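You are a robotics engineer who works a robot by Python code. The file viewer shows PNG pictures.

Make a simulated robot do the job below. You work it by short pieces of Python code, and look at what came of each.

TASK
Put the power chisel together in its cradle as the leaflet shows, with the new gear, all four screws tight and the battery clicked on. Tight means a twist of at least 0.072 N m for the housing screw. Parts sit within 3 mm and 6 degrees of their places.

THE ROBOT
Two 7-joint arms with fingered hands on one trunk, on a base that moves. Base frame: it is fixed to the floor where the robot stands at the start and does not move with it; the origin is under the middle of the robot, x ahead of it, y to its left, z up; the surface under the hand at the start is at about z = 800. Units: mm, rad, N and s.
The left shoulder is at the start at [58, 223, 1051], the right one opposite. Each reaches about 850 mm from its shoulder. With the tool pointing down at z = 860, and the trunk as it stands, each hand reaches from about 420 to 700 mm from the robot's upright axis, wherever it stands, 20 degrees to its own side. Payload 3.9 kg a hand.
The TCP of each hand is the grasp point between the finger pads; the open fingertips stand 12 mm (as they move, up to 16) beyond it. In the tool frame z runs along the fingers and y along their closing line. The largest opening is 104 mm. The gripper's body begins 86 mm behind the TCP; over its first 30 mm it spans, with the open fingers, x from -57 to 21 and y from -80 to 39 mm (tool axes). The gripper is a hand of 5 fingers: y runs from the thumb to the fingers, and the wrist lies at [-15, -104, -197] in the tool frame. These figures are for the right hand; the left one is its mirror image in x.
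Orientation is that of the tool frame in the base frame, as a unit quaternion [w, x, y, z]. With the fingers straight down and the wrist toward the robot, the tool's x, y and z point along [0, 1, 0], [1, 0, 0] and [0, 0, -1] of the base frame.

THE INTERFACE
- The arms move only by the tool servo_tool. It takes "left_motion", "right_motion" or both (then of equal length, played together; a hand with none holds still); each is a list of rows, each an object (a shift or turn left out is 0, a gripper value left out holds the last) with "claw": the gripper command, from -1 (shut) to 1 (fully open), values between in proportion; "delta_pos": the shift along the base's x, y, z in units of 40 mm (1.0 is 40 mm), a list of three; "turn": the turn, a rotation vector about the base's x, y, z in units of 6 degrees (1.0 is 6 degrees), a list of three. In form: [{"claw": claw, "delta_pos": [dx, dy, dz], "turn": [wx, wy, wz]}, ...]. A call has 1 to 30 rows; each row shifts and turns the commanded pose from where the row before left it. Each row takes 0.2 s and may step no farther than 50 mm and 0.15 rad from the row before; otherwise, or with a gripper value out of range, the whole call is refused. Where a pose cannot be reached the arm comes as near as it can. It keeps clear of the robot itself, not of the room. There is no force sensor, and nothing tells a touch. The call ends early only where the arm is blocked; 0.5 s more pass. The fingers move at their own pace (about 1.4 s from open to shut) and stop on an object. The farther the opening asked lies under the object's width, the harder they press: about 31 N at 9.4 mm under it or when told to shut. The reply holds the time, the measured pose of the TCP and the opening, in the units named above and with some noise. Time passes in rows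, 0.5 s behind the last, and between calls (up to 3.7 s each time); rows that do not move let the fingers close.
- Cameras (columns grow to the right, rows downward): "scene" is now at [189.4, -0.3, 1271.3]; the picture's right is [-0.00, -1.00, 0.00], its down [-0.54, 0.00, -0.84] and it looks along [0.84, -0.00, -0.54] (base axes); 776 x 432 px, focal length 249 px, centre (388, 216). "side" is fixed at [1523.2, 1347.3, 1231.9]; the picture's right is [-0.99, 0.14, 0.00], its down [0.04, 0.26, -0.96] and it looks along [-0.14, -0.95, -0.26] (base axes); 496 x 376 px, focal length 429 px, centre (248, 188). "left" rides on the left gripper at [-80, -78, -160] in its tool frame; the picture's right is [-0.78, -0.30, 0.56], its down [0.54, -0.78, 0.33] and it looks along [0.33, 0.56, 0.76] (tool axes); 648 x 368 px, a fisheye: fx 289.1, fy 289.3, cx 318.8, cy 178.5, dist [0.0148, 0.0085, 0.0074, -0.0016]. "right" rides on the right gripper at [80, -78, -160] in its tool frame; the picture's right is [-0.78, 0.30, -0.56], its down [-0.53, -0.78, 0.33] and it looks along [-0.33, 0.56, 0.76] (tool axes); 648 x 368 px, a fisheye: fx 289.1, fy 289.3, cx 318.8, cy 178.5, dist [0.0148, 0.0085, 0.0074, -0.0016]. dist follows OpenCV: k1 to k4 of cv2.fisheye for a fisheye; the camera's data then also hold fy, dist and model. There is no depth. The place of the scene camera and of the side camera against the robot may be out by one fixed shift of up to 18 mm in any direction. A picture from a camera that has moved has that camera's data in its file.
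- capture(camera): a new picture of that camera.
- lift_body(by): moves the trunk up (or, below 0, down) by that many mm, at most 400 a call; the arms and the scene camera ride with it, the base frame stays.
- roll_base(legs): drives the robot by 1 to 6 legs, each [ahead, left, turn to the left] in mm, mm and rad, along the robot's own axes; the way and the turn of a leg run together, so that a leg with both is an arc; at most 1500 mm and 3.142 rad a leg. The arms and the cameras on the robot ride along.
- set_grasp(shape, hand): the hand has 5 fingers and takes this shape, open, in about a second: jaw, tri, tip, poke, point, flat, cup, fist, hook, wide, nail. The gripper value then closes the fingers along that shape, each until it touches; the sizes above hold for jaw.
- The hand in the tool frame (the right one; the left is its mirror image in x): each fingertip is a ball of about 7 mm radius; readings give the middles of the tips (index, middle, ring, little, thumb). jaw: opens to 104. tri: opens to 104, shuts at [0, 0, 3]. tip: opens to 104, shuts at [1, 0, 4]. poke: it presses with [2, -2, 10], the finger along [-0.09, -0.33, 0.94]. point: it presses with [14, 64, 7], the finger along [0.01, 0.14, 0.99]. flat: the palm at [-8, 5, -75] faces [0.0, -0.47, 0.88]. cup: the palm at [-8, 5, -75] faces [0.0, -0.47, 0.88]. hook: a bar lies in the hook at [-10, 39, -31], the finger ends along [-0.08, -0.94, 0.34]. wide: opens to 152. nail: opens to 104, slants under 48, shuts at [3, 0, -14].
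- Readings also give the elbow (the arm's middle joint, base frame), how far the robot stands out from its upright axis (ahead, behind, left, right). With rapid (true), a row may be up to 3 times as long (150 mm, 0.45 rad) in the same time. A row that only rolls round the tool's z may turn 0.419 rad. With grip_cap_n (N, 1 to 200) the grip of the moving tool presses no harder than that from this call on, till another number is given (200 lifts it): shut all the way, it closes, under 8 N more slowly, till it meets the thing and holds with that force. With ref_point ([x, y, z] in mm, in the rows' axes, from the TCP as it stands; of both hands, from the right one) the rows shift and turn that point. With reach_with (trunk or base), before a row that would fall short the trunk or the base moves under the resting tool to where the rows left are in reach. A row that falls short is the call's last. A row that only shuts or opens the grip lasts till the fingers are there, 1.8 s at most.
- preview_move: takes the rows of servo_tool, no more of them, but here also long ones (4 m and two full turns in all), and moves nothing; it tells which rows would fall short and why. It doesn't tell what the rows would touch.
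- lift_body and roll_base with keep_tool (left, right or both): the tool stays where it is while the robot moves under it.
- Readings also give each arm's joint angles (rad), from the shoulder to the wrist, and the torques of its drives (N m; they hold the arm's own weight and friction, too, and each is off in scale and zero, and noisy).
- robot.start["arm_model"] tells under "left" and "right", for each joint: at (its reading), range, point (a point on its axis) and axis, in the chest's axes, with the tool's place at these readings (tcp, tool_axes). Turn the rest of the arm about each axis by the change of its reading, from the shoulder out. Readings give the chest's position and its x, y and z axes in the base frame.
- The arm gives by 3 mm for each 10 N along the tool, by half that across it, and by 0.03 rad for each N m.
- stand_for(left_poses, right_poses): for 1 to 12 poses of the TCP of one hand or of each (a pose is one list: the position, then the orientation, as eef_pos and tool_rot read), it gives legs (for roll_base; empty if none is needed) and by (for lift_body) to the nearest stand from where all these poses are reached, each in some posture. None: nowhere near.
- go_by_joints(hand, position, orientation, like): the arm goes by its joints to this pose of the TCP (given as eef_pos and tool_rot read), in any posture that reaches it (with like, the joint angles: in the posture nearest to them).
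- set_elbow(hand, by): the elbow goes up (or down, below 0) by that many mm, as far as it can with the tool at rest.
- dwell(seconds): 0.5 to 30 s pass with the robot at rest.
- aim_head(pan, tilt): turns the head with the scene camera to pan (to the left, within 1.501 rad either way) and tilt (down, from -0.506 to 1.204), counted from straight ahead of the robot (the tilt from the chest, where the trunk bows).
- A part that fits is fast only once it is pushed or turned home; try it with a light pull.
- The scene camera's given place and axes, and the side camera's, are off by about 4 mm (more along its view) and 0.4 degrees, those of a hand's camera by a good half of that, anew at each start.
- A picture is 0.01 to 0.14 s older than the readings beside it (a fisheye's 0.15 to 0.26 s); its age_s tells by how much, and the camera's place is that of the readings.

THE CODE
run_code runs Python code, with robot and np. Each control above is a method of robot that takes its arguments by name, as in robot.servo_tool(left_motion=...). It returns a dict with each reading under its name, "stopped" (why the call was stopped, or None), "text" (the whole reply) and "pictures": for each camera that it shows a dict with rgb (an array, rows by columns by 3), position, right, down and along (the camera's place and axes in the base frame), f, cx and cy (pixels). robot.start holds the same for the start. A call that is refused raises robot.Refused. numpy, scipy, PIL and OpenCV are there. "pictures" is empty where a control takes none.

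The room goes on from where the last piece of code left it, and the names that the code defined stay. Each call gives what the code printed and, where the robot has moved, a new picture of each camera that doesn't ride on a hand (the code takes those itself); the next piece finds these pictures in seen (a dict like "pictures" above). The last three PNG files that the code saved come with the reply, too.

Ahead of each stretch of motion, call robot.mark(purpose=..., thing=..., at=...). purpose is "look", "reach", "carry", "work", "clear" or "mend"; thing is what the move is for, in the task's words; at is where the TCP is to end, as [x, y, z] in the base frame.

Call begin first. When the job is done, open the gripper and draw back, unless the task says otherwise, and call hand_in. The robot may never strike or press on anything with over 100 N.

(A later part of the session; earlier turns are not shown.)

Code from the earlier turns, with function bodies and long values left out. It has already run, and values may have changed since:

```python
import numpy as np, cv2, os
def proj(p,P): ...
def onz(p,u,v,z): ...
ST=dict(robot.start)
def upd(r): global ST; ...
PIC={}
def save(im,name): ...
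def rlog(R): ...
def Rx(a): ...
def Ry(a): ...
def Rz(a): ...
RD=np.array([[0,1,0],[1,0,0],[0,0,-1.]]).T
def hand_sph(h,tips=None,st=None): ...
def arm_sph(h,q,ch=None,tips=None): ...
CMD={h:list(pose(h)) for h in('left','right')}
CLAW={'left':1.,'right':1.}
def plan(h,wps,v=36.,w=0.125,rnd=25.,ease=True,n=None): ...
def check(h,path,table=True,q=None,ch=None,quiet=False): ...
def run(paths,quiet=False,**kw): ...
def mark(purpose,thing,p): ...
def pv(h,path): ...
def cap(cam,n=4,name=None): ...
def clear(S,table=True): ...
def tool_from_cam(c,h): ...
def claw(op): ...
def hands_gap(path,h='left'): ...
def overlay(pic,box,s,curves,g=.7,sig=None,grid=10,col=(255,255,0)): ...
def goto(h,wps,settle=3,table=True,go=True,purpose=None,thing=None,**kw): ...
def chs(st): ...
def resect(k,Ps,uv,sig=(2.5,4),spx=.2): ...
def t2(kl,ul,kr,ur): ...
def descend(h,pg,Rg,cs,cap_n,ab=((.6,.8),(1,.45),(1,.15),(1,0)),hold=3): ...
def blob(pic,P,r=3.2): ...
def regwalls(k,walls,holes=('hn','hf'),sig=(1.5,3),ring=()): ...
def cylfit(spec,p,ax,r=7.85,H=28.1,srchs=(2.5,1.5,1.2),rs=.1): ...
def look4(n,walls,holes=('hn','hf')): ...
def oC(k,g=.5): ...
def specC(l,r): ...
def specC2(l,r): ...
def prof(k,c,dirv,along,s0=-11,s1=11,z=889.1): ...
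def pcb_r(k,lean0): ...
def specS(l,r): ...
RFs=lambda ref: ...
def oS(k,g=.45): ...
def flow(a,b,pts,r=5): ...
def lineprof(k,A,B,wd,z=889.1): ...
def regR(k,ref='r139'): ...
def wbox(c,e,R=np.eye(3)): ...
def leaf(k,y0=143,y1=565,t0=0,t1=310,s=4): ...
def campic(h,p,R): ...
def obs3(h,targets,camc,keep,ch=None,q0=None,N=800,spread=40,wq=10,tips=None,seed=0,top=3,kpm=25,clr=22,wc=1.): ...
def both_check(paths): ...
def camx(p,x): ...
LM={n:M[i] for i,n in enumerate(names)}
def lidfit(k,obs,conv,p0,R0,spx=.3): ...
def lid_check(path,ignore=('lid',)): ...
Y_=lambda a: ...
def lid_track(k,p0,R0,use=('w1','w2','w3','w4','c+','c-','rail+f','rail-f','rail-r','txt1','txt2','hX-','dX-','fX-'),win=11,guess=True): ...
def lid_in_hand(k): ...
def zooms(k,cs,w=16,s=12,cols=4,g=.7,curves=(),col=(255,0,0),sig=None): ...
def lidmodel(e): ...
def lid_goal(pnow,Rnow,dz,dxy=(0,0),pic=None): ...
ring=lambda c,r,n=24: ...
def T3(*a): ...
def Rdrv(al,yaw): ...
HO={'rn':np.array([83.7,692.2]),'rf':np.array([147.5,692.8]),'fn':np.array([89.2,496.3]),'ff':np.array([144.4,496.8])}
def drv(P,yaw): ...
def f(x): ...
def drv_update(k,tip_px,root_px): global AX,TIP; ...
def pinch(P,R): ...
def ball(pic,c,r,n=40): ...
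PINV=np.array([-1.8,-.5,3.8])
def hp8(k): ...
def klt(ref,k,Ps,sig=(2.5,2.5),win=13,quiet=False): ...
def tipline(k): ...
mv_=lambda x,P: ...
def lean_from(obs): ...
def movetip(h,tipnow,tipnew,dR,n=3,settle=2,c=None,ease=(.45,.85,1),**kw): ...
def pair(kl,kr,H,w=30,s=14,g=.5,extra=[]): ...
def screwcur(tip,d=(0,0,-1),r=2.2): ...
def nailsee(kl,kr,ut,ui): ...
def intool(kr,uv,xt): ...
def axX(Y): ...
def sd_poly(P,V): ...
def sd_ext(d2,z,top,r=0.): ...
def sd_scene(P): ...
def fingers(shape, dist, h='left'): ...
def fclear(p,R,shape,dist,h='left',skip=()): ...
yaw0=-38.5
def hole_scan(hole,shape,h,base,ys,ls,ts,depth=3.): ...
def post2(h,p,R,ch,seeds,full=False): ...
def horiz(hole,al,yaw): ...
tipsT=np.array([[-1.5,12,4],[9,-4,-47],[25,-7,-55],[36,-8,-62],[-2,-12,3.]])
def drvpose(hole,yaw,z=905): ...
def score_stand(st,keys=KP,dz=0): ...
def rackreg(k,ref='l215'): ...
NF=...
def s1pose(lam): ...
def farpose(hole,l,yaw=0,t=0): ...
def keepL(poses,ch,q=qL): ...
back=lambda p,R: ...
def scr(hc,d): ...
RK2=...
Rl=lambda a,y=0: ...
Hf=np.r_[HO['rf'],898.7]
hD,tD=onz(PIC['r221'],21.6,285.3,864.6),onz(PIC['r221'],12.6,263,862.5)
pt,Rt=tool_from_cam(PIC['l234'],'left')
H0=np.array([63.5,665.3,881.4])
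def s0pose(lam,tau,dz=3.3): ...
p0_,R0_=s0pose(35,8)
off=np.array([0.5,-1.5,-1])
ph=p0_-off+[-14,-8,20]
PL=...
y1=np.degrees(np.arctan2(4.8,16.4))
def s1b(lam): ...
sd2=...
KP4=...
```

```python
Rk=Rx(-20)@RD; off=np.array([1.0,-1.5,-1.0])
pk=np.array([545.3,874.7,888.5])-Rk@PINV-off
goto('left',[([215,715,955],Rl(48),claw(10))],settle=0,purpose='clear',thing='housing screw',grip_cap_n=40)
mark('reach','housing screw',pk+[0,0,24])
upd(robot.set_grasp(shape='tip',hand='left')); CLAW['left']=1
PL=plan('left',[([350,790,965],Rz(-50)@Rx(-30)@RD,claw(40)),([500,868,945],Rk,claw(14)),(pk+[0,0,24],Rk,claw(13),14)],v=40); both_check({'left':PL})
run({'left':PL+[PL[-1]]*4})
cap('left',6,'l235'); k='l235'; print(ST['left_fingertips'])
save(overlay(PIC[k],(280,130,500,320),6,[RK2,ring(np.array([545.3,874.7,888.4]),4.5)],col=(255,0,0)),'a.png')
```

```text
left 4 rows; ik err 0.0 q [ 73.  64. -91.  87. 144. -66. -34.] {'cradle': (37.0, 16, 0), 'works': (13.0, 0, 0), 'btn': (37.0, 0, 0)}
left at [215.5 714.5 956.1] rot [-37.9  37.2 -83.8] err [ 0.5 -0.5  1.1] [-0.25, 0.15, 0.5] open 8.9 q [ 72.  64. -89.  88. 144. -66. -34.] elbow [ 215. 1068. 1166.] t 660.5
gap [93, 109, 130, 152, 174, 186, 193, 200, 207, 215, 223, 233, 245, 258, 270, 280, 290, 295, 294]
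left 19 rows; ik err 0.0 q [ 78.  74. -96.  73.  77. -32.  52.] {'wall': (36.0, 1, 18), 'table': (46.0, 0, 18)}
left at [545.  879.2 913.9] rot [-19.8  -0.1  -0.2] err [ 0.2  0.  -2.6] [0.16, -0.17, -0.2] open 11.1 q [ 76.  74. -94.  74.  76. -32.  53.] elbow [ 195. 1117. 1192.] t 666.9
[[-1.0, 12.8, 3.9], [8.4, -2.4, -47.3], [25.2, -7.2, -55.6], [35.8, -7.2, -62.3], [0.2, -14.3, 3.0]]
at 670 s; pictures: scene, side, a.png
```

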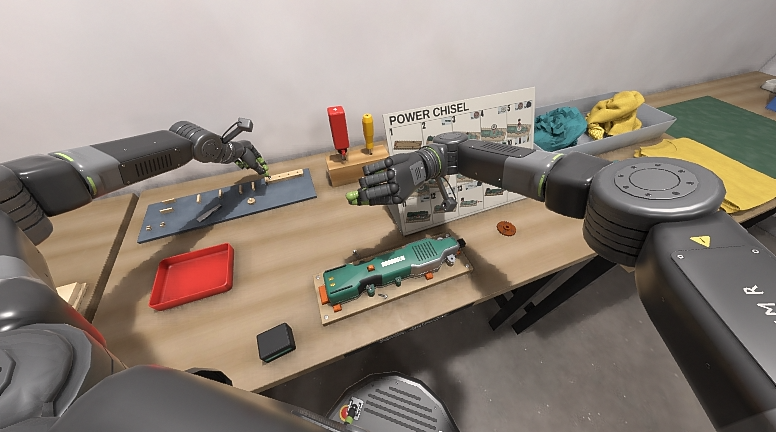

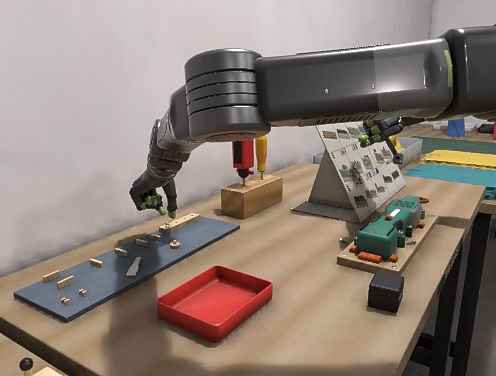

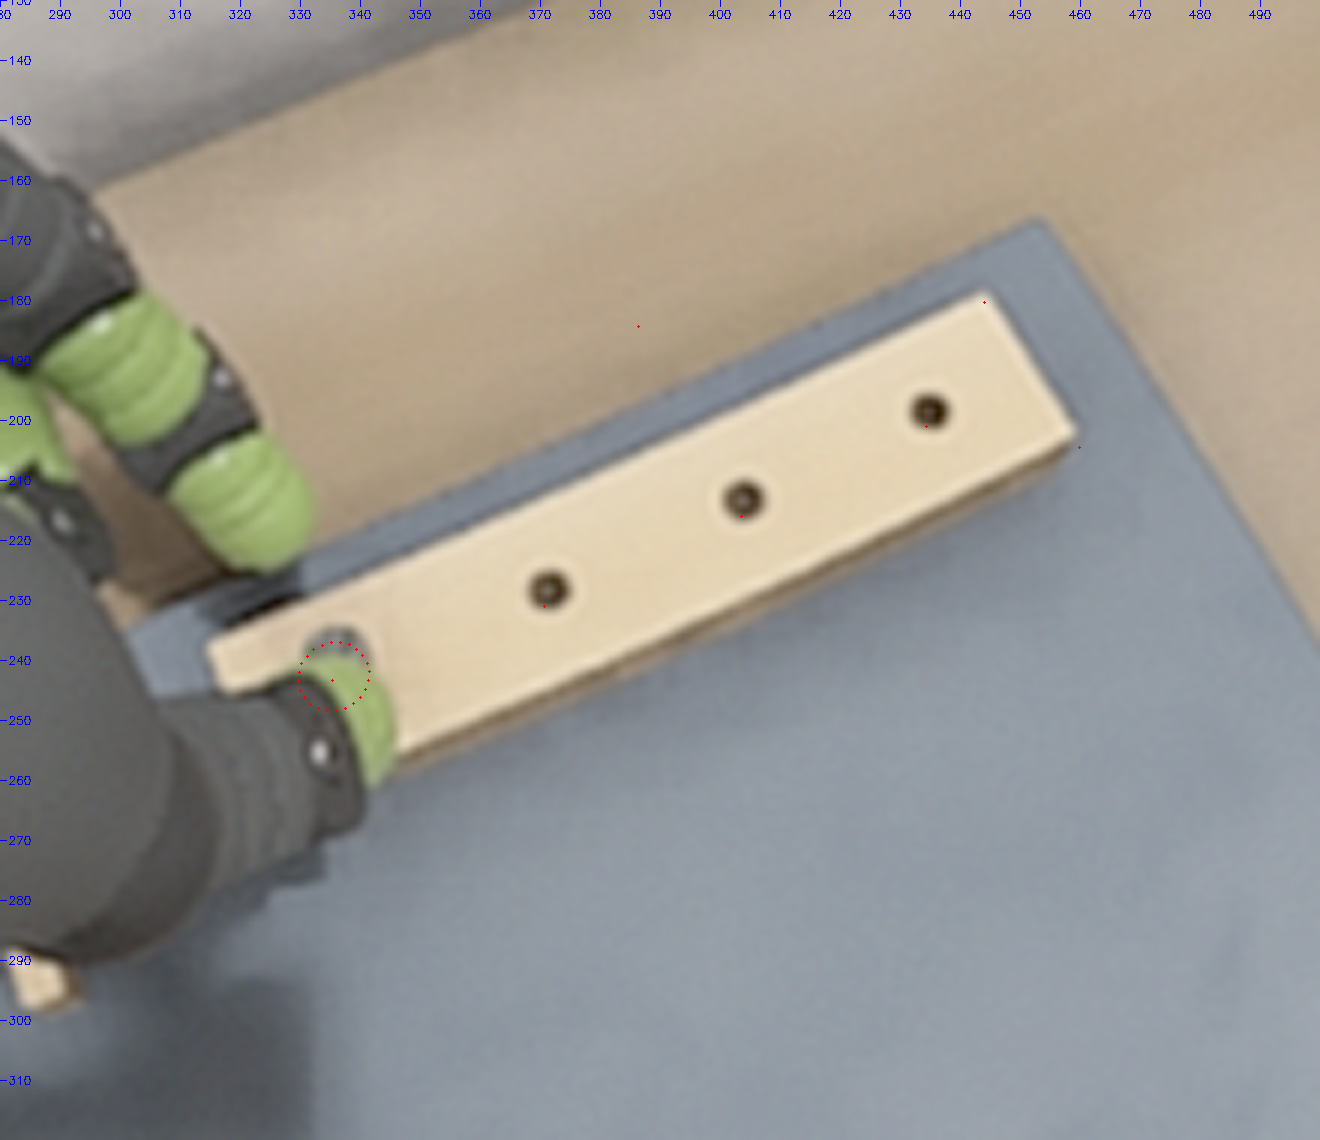

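```python
import inspect
p=PIC['l235']
print(proj(p,RK2))
im=overlay(p,(290,160,480,280),6,[RK2],g=.6)
save(im,'a.png')
save(p['rgb'],'b.png')
print(tool_from_cam(p,'left'))
print(ST['left_fingertips'] if 'left_fingertips' in ST else ST.keys())
```

```text
[[434.4 201. ]
 [403.6 216.1]
 [370.7 231.1]
 [335.5 243.4]
 [386.5 184.4]
 [444.1 180.4]
 [459.9 204.6]]
(array([546.4, 877.5, 915.2]), array([[ 0. ,  1. ,  0. ],
       [ 0.9, -0. , -0.3],
       [-0.3,  0. , -0.9]]))
[[-1.0, 12.8, 3.9], [8.4, -2.4, -47.3], [25.2, -7.2, -55.6], [35.8, -7.2, -62.3], [0.2, -14.3, 3.0]]
at 670 s; pictures: a.png, b.png
```

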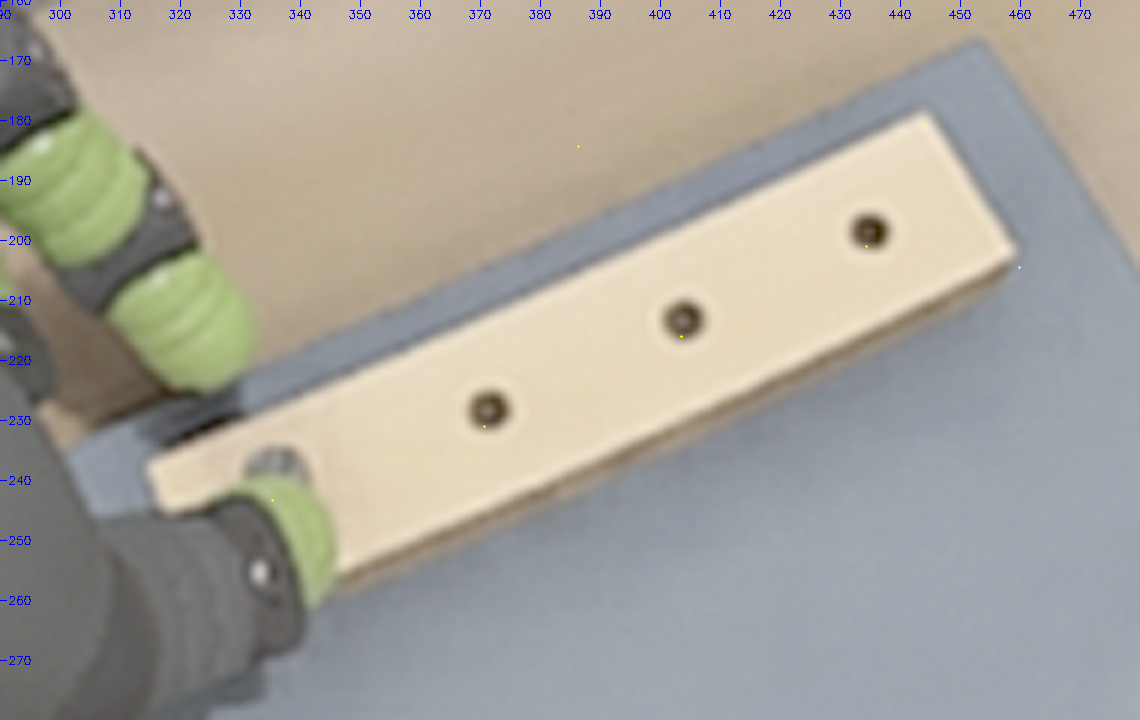

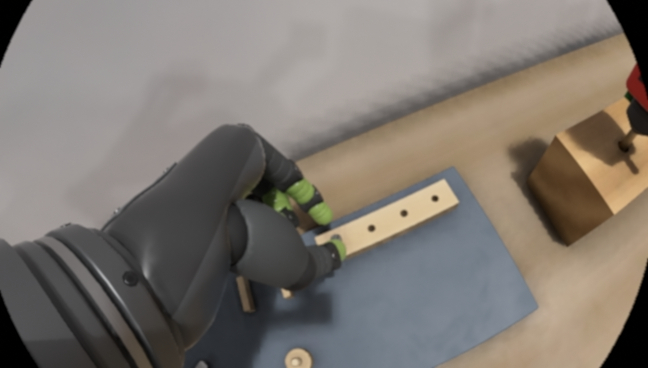

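```python
Ps=np.array([RK2[0],RK2[1],RK2[2],RK2[5],RK2[6]])
uv=[(434.9,198.5),(403.9,213.2),(371.5,228.3),(444.3,178.1),(459.4,202.1)]
resect('l235',Ps,uv)
p=PIC['l235']
pt,Rt=tool_from_cam(p,'left'); print(pt,pt-CMD['left'][0],np.degrees(rlog(Rt@CMD['left'][1].T)))
for z in (887.5,888.4,889.5): print(z,onz(p,336,240.3,z))
hd=np.array([545.3,874.7,888.4])
im=overlay(p,(316,220,356,260),22,[ring(hd+[0,0,1.6],4.3,24),ring(hd-[0,0,1.6],4.5,24)],g=.6)
save(im,'a.png')
print(pt+Rt@PINV, PINV)
```

```text
resect [-2.   1.2  0.8  0.3  0.9  1.3] [[-0.3, -0.0], [0.2, 0.2], [-0.0, -0.1], [-0.1, -0.0], [0.5, -0.0]]
[544.1 878.9 916. ] [-0.7 -0.3 -0.5] [ 0.1 -0.1  0. ]
887.5 [545.4 875.3 887.5]
888.4 [545.1 875.3 888.4]
889.5 [544.6 875.2 889.5]
[543.6 875.9 913. ] [-1.8 -0.5  3.8]
at 670 s; pictures: a.png
```

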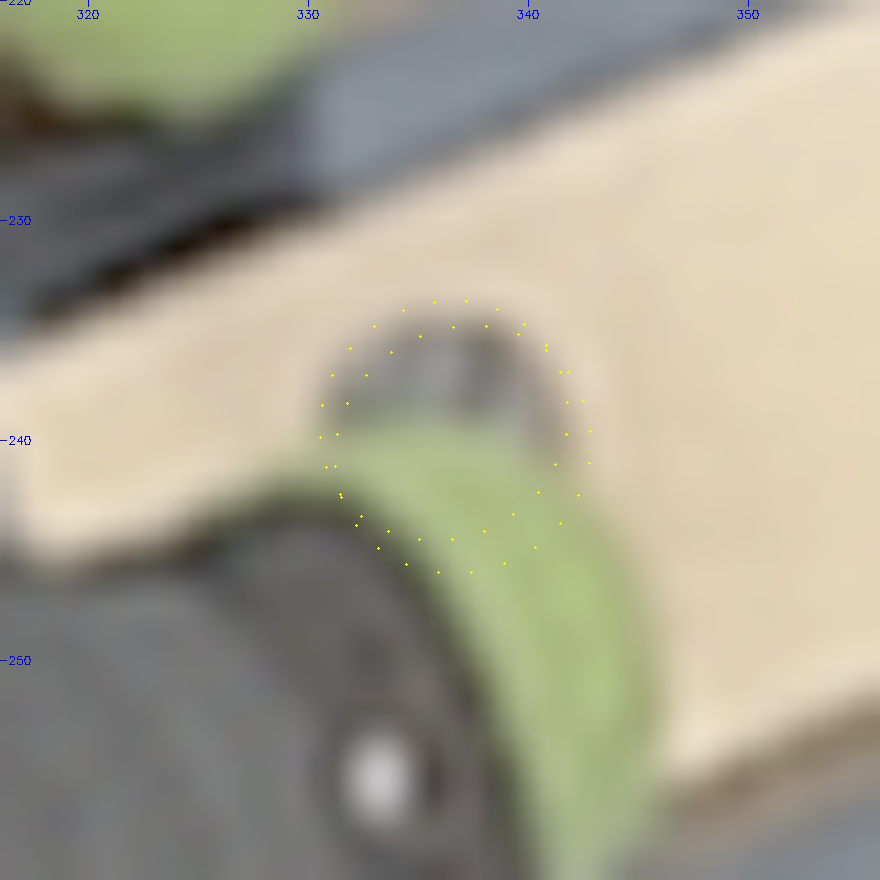

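```python
h='left'
hd=np.array([545.1,875.0,888.4])
tgt=CMD[h][0]+(hd+[0,0,.5]-(pt+Rt@PINV))
print(tgt)
p0=CMD[h][0].copy(); Rk=CMD[h][1]
mark('reach','screw',tgt)
path=[(np.r_[tgt[:2],p0[2]+(tgt[2]-p0[2])*f],Rk,claw(13)) for f in (.3,.62,.86,1,1,1)]
run({h:path})
cap('left',2,'l236')
klt('l235','l236',np.array([RK2[0],RK2[1],RK2[2],RK2[5],RK2[6]]))
p=PIC['l236']; pt,Rt=tool_from_cam(p,'left'); print(pt-CMD[h][0],pt+Rt@PINV)
im=overlay(p,(305,208,353,256),20,[ring(hd+[0,0,1.6],4.3,24),(pt+Rt@PINV)[None]],g=.6)
save(im,'a.png')
```

```text
[546.3 878.2 892.3]
left at [546.3 878.3 890.8] rot [-20.1  -0.3  -0.2] err [ 0.1  0.  -1.5] [-0.06, -0.32, -0.13] open 11.2 q [ 77.  73. -98.  71.  77. -28.  54.] elbow [ 202. 1107. 1184.] t 672.4
klt l236 5 of 5 med 0.04 [-3.2  2.1  0.5 -0.2  0.4  1.6] sd [0.6 0.6 0.6]
[-0.7 -0.3 -0.4] [545. 875. 889.]
at 674 s; pictures: scene, side, a.png
```

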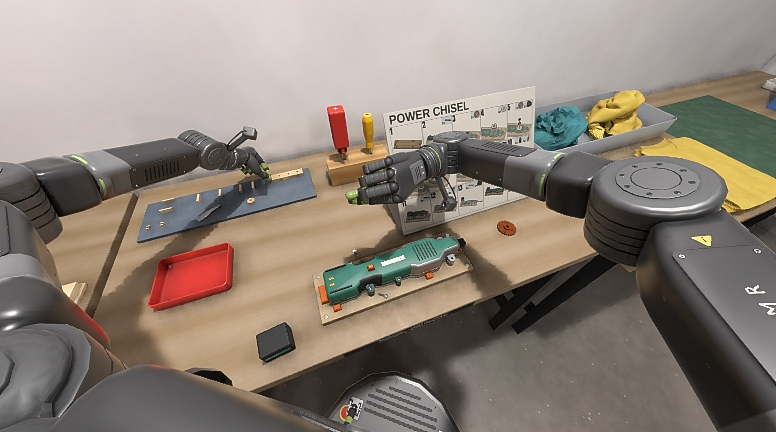

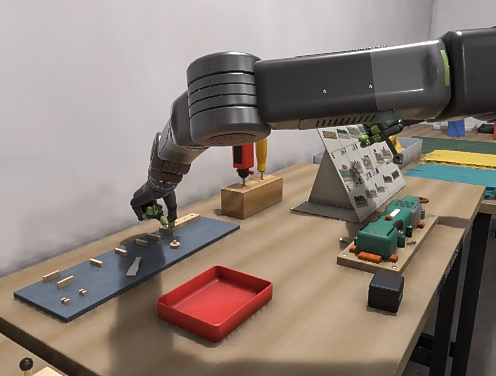

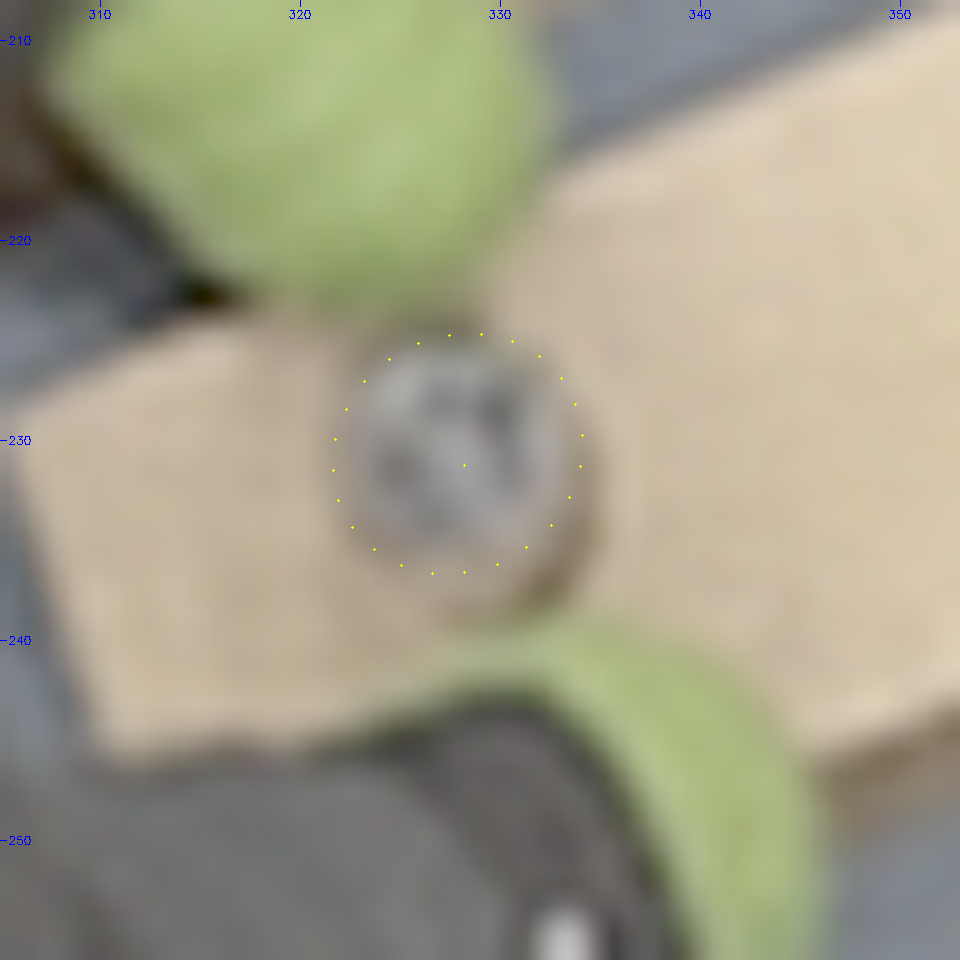

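```python
print(HO)
Hrf=np.array([147.5,692.8,898.7])
R20=Rl(20,0)
ph=Hrf+[0,0,17.8+8]-R20@PINV
print(ph)
p0=CMD['left'][0]
wps=[(p0+[0,0,22],Rk,-1,12),(p0+[-60,-20,70],None,None),(ph+[50,25,40],R20,None),(ph+[0,0,10],R20,None,20),(ph,R20,None,10)]
cl=CLAW['left']; CLAW['left']=-1
pathA=plan('left',wps,v=42,w=0.14); CLAW['left']=cl
print(len(pathA)); check('left',pathA,True); print(hands_gap(pathA,'left'))
```

```text
{'rn': array([ 83.7, 692.2]), 'rf': array([147.5, 692.8]), 'fn': array([ 89.2, 496.3]), 'ff': array([144.4, 496.8])}
[150.5 692.3 927.5]
21
left 21 rows; ik err 0.1 q [ 80.  69. -99. 119. 102. -40.  -8.] {'wall': (58.0, 2, 0), 'cradle': (24.0, 0, 20), 'works': (-8.0, 0, 19), 'btn': (16.0, 0, 19), 'table': (25.0, 0, 0)}
19
at 674 s; pictures: none, as the robot has not moved
```

```python
both_check({'left':pathA})
q=check('left',pathA,quiet=True)
A=arm_sph('left',q,tips=ST['left_fingertips']); B=arm_sph('right',ST['right_joint angles'])
D=np.linalg.norm(A[:,None,:3]-B[None,:,:3],axis=2)-A[:,None,3]-B[None,:,3]
i,j=np.unravel_index(D.argmin(),D.shape); print(A[i],B[j],D.min())
print(fclear(ph-[0,0,13],R20,'tip',23.5))
```

```text
gap [292, 293, 290, 263, 238, 217, 198, 181, 167, 153, 141, 130, 116, 85, 56, 33, 27, 22, 19, 20, 22]
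left 21 rows; ik err 0.1 q [ 80.  69. -99. 119. 102. -40.  -8.] {'wall': (58.0, 2, 0), 'cradle': (24.0, 0, 20), 'works': (-8.0, 0, 19), 'btn': (16.0, 0, 19), 'table': (25.0, 0, 0)}
[ 203.9  722.3 1030.4   33. ] [ 175.4  689.2 1075.9    8. ] 22.09610218337562
{'lid': (2.8, 'thumb0.0'), 'lug': (6.4, 'index0.0')}
at 674 s; pictures: none, as the robot has not moved
```

```python
h='left'
p0=CMD[h][0].copy()
mark('reach','screw',p0)
run({h:[(p0,Rk,-1)]*5},grip_cap_n=1.5)
print(ST['left_fingertips'])
if ST['left_opening']>3.5:
    mark('carry','screw',ph)
    run({h:pathA+[pathA[-1]]*3})
    cap('left',1,'l237'); cap('right',1,'r237')
    print(ST['left_fingertips'])
    save(pair('l237','r237',Hrf,w=30,s=14),'a.png')
```

```text
left at [546.5 878.3 890.6] rot [-20.1  -0.3  -0.2] err [ 0.2  0.  -1.7] [-0.06, -0.32, -0.13] open 13.1 q [ 77.  73. -98.  71.  77. -28.  54.] elbow [ 202. 1107. 1184.] t 675.6
[[-0.1, 11.3, 2.5], [8.1, -3.4, -50.2], [25.0, -5.9, -58.0], [37.2, -7.7, -64.1], [-0.8, -12.4, 1.9]]
left at [151.2 692.6 925.7] rot [-15.9  15.6 -88.8] err [ 0.7  0.3 -1.8] [-0.14, 0.04, 0.25] open 0.0 q [ 77.  69. -96. 119. 101. -40.  -8.] elbow [ 210. 1089. 1186.] t 680.9
[[-2.3, 4.1, 4.2], [8.1, -2.5, -48.9], [24.0, -5.4, -58.0], [35.9, -7.8, -64.6], [-0.1, -6.6, 4.2]]
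at 682 s; pictures: scene, side, a.png
```

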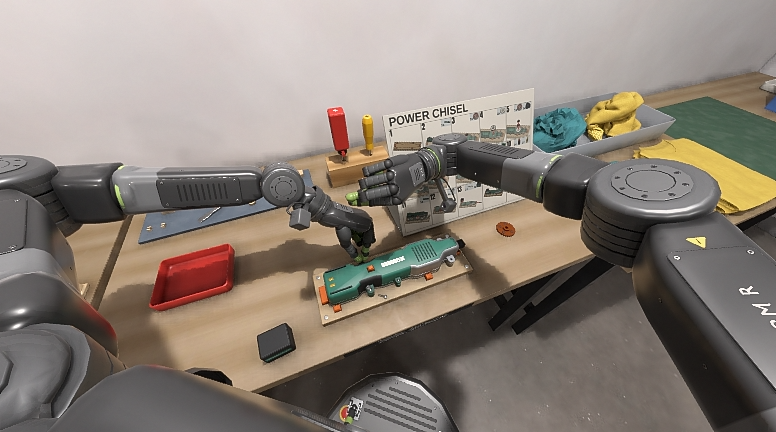

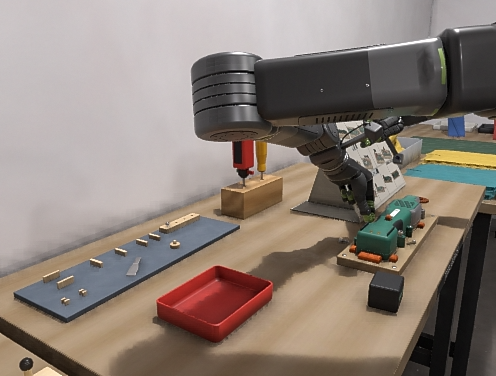

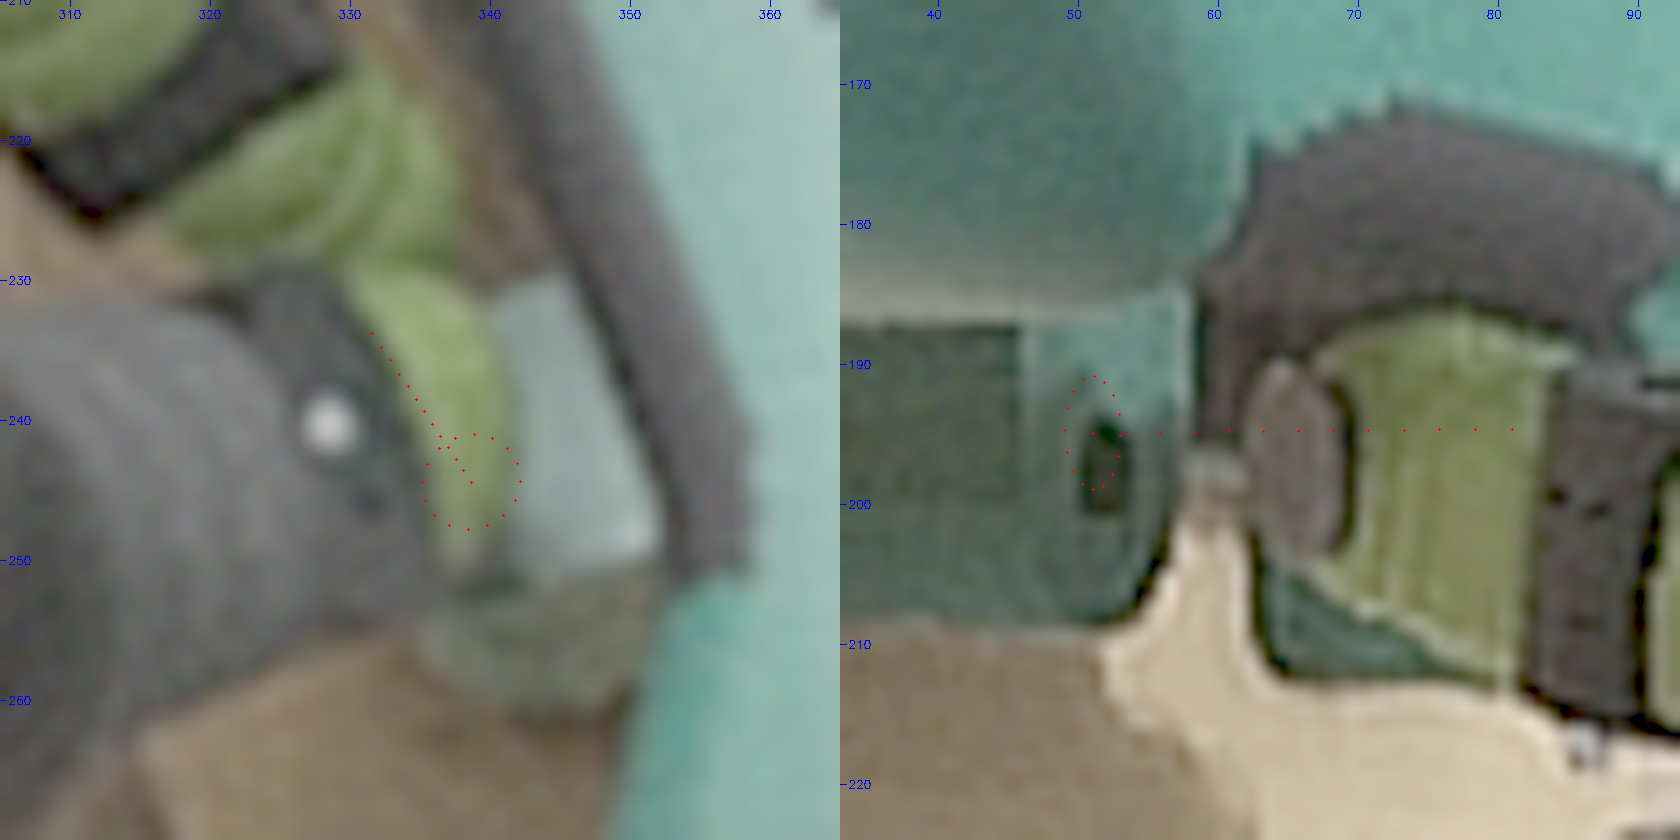

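```python
cap('scene',8,'s22'); cap('side',8,'d39')
print(ST['time'])
a=overlay(PIC['s22'],(220,150,330,215),10,[RK2[:4]],g=.8)
b=overlay(PIC['d39'],(140,195,250,260),10,[RK2[:4]],g=.8)
save(np.vstack([a,b]),'a.png')
save(PIC['l237']['rgb'],'b.png')
```

```text
680.9
at 692 s; pictures: a.png, b.png
```

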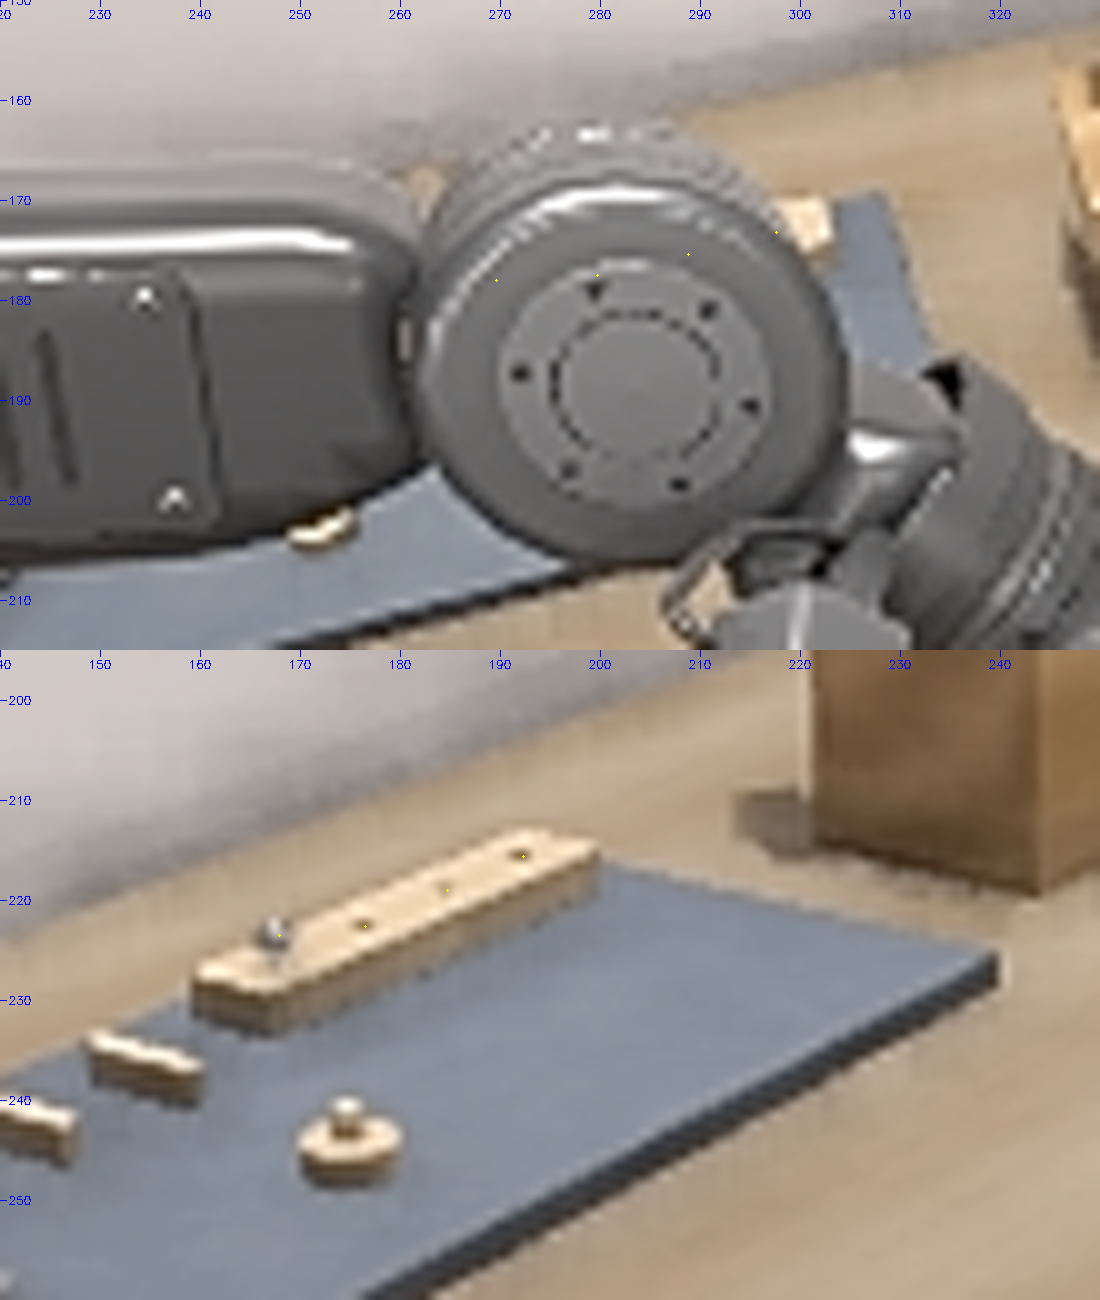

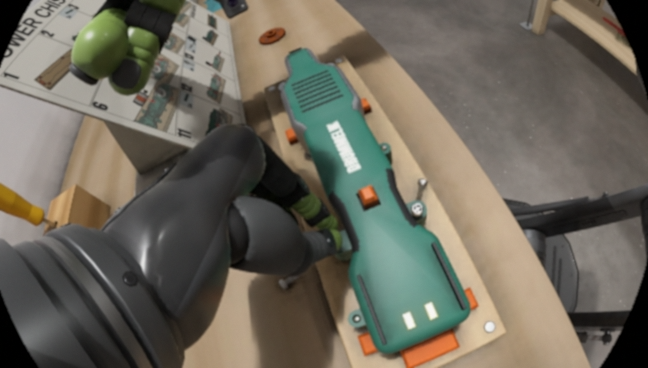

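```python
print(LM if not isinstance(LM,dict) else {k:np.round(v,1).tolist() for k,v in LM.items()})
print(np.array(NF).shape)
print([k for k in PIC if k.startswith('l2')][-30:])
p=PIC['l237']
pts=np.array([[108,764.1,923.4],[122,764.2,923.6],[116,680,932],[82.9,629.3,898.7],[152.7,749.4,898.7]])
print(proj(p,pts))
im=overlay(p,(330,130,510,360),5,[pts,ring(np.array([82.9,629.3,898.7]),2.5,12),ring(np.array([152.7,749.4,898.7]),2.5,12)],g=.7,col=(255,0,0))
save(im,'a.png')
```

```text
{'hX+': [83.5, 692.3, 898.7], 'hX-': [147.3, 692.6, 898.7], 'dX+': [82.9, 629.3, 898.7], 'dX-': [152.7, 749.4, 898.8], 'w1': [109.4, 687.6, 923.8], 'w2': [121.7, 687.7, 923.8], 'w3': [121.9, 673.4, 924.0], 'w4': [109.6, 673.2, 923.9], 'c+': [108.0, 764.1, 923.4], 'c-': [122.0, 764.2, 923.6], 'rail+f': [90.7, 727.6, 927.8], 'rail-f': [139.7, 728.1, 927.7], 'rail+r': [90.1, 771.2, 928.2], 'rail-r': [139.7, 771.6, 928.0], 'txt1': [110.9, 656.0, 924.1], 'txt2': [121.1, 656.0, 924.1], 'txt3': [121.9, 603.3, 923.9], 'txt4': [111.5, 602.9, 924.6], 'fX+': [89.4, 496.2, 898.7], 'fX-': [144.3, 496.8, 898.7]}
(11, 3)
['l208', 'l209', 'l210', 'l211', 'l212', 'l213', 'l214', 'l215', 'l216', 'l217', 'l218', 'l219', 'l220', 'l221', 'l222', 'l223', 'l224', 'l225', 'l226', 'l227', 'l228', 'l229', 'l230', 'l231', 'l232', 'l233', 'l234', 'l235', 'l236', 'l237']
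[[431.  311. ]
 [409.2 320.7]
 [366.6 194.4]
 [384.2 149.3]
 [357.6 318.8]]
at 692 s; pictures: a.png
```

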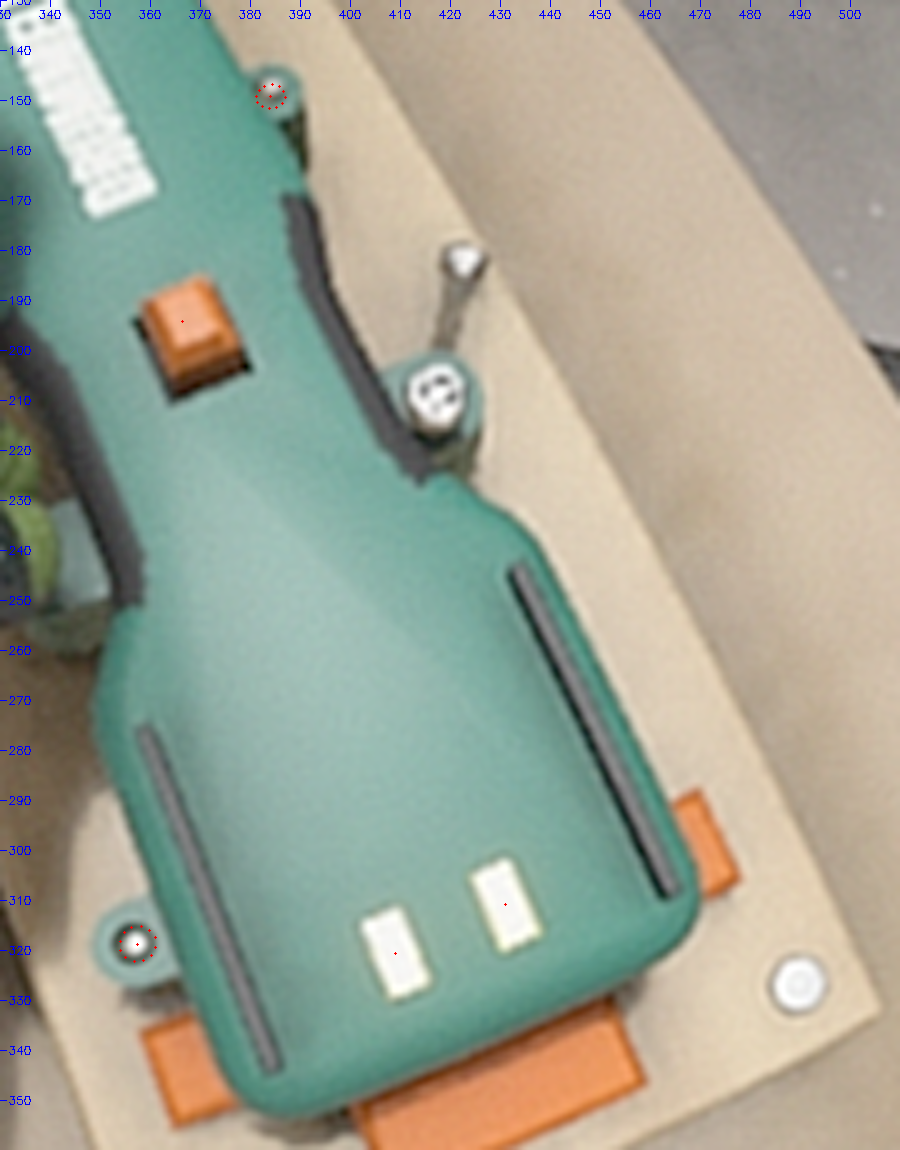

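```python
Ps=[LM['c+'],LM['c-'],LM['dX+'],LM['dX-'],LM['rail+f'],LM['rail-f'],LM['rail+r'],LM['rail-r'],LM['txt1'],LM['txt2']]
im,conv=zooms('l237',[proj(PIC['l237'],np.array(P)[None])[0] for P in Ps],w=12,s=12,cols=5,curves=[np.array(Ps)])
save(im,'a.png')
print(proj(PIC['l237'],np.array(Ps)))
```

```text
[[431.1 311. ]
 [409.1 320.7]
 [384.2 149.3]
 [357.5 318.7]
 [433.  244. ]
 [359.6 276.3]
 [464.6 308. ]
 [384.8 343.6]
 [361.9 170. ]
 [349.1 175.4]]
at 692 s; pictures: a.png
```

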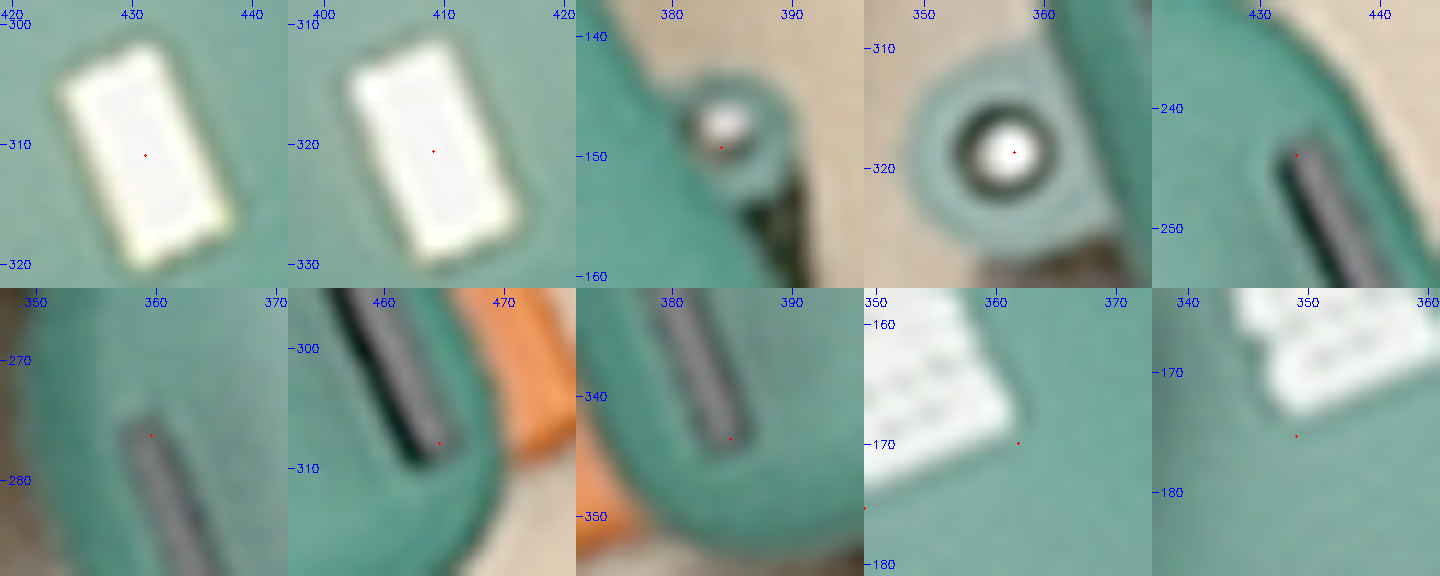

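```python
uv=[(431.1,311.0),(409.1,320.7),(384.3,147.8),(356.7,318.6),(433.6,242.6),(359.1,275.3),(465.1,308.7),(384.8,344.5),(361.9,168.3),(348.6,174.0)]
resect('l237',Ps,uv,spx=.4)
pt,Rt=tool_from_cam(PIC['l237'],'left'); print(pt-CMD['left'][0],np.degrees(rlog(Rt@CMD['left'][1].T)), 'pinch',pt+Rt@PINV)
FF=np.array([LM[k] for k in('c+','c-','dX+','dX-','rail+f','rail-f','rail+r','rail-r','txt1','txt2','w1','w2')])
resect('r237',[LM['hX-']],[(52.0,197.6)])
h='left'
pg=p0.copy()
wps=[(ph+[6,3,22],R20,claw(13),20),(ph+[55,28,45],R20,claw(13)),(pg+[-50,-18,62],Rk,claw(13)),(pg+[0,0,18],Rk,claw(13),24)]
path=plan(h,wps,v=42,w=.14); path+=[path[-1]]*2
both_check({h:path})
mark('mend','screw',pg)
run({h:path},grip_cap_n=40)
cap('left',2,'l238')
klt('l235','l238',np.array([RK2[0],RK2[1],RK2[2],RK2[5],RK2[6]]))
p=PIC['l238']; pt,Rt=tool_from_cam(p,'left'); print(pt-CMD[h][0],pt+Rt@PINV)
im=overlay(p,(312,214,360,262),20,[ring(hd+[0,0,1.6],4.3,24),(pt+Rt@PINV)[None]],g=.6)
save(im,'a.png')
```

```text
resect [-0.1 -0.2 -2.3  0.5  0.7  2.8] [[0.3, 0.0], [-0.1, 0.1], [-0.0, 0.0], [0.2, 0.1], [-0.1, 0.6], [-0.0, 0.4], [0.2, -0.6], [-0.4, -0.5], [-0.2, 0.0], [0.1, -0.2]]
[ 1.5 -2.4 -3.4] [-0.2 -0.1  0.5] pinch [149.  690.4 921.1]
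resect [-1.7 -0.4 -0.5 -0.4  0.4  0.7] [[-0.0, -0.0]]
gap [19, 16, 25, 46, 75, 106, 129, 139, 151, 163, 177, 192, 210, 229, 250, 267, 283, 295, 294, 294, 294]
left 21 rows; ik err 0.0 q [ 77.  73. -97.  72.  78. -30.  52.] {'wall': (59.0, 7, 18), 'cradle': (30.0, 16, 0), 'works': (-7.0, 16, 0), 'btn': (17.0, 0, 0), 'table': (38.0, 16, 18)}
left at [546.3 877.9 909.7] rot [-19.9  -0.2  -0.2] err [ 0.1 -0.4 -0.6] [0.11, -0.27, -0.19] open 10.1 q [ 78.  74. -95.  73.  76. -32.  53.] elbow [ 196. 1112. 1184.] t 697.2
klt l238 5 of 5 med 0.04 [-1.   1.   0.7 -0.3  0.2  2.1] sd [0.6 0.6 0.6]
[-0.3  0.7 -0.3] [545.4 875.9 907.1]
at 699 s; pictures: scene, side, a.png
```

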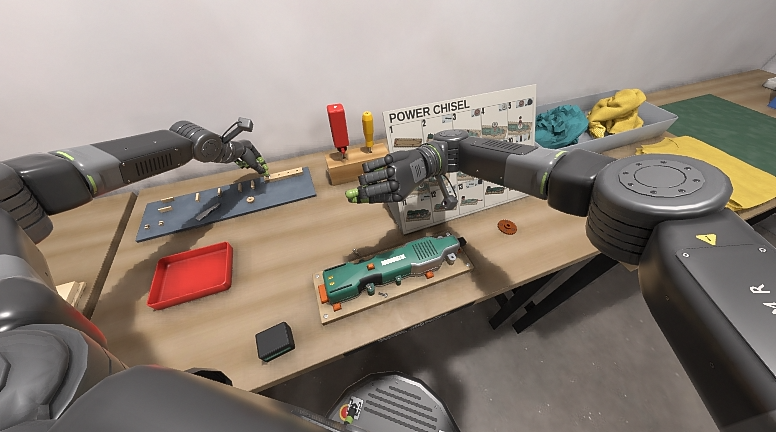

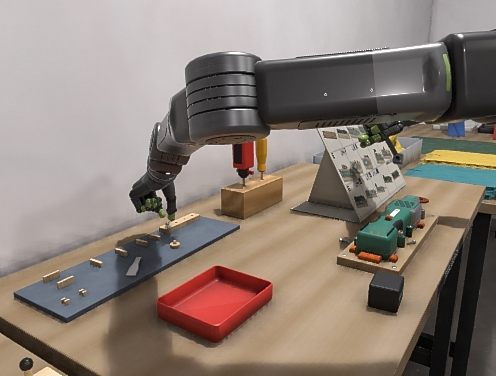

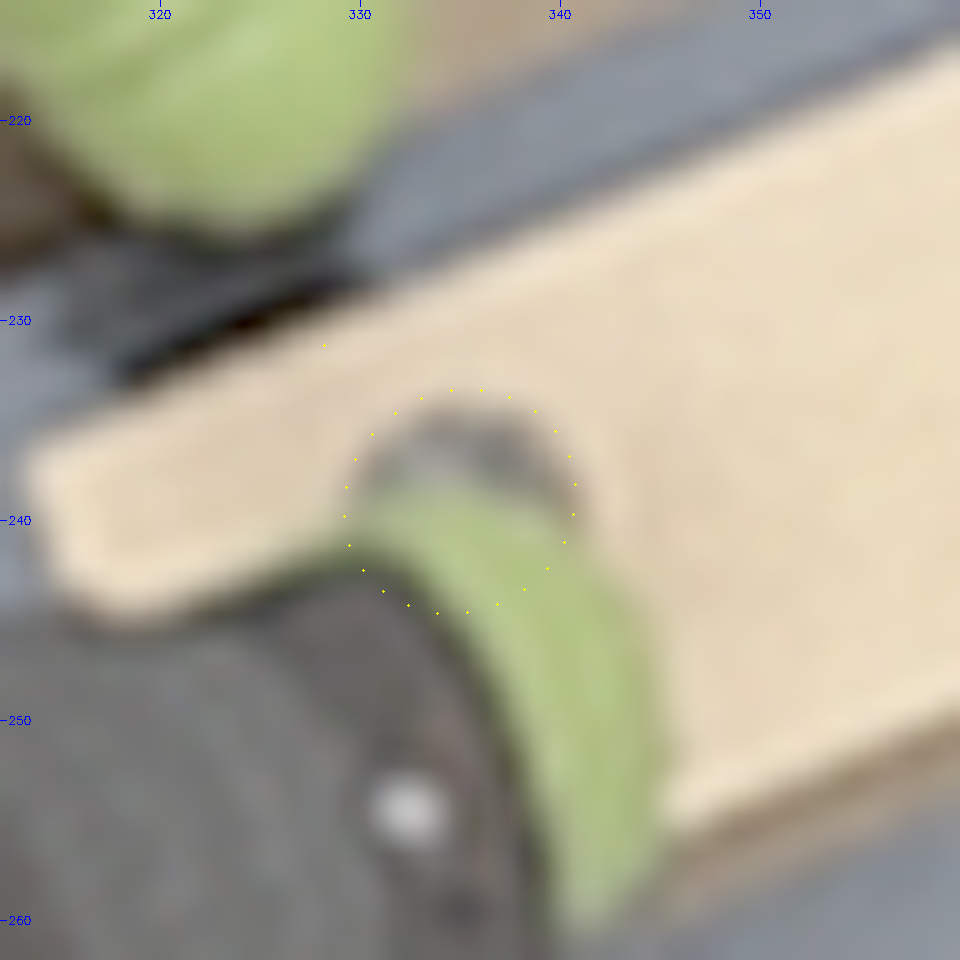

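```python
h='left'
hd=np.array([544.9,875.0,888.4])
tgt=CMD[h][0]+(hd+[0,0,.5]-(pt+Rt@PINV))
print(tgt)
p0=CMD[h][0].copy()
mark('reach','screw',tgt)
path=[(np.r_[tgt[:2],p0[2]+(tgt[2]-p0[2])*f],Rk,claw(13)) for f in (.35,.75,1,1,1)]
run({h:path})
cap('left',2,'l239')
klt('l236','l239',np.array([RK2[0],RK2[1],RK2[2],RK2[5],RK2[6]]))
p=PIC['l239']; pt,Rt=tool_from_cam(p,'left'); print(pt-CMD[h][0],pt+Rt@PINV); print(ST['left_fingertips'])
im=overlay(p,(305,208,353,256),20,[ring(hd+[0,0,1.6],4.3,24),(pt+Rt@PINV)[None]],g=.6)
save(im,'a.png')
```

```text
[545.7 877.3 892.2]
left at [546.3 876.5 891.7] rot [-19.9  -0.2  -0.2] err [ 0.6 -0.8 -0.5] [0.11, -0.27, -0.19] open 10.7 q [ 76.  73. -96.  72.  76. -29.  54.] elbow [ 196. 1107. 1182.] t 700.3
klt l239 5 of 5 med 0.01 [-2.3  0.9  1.1 -0.3  0.1  0.9] sd [0.5 0.5 0.5]
[-0.4  0.9 -0.1] [544.9 875.2 889.2]
[[0.4, 12.9, 4.2], [7.5, -3.4, -47.2], [25.1, -7.6, -55.7], [35.6, -8.2, -61.9], [-0.2, -14.4, 2.8]]
at 702 s; pictures: scene, side, a.png
```

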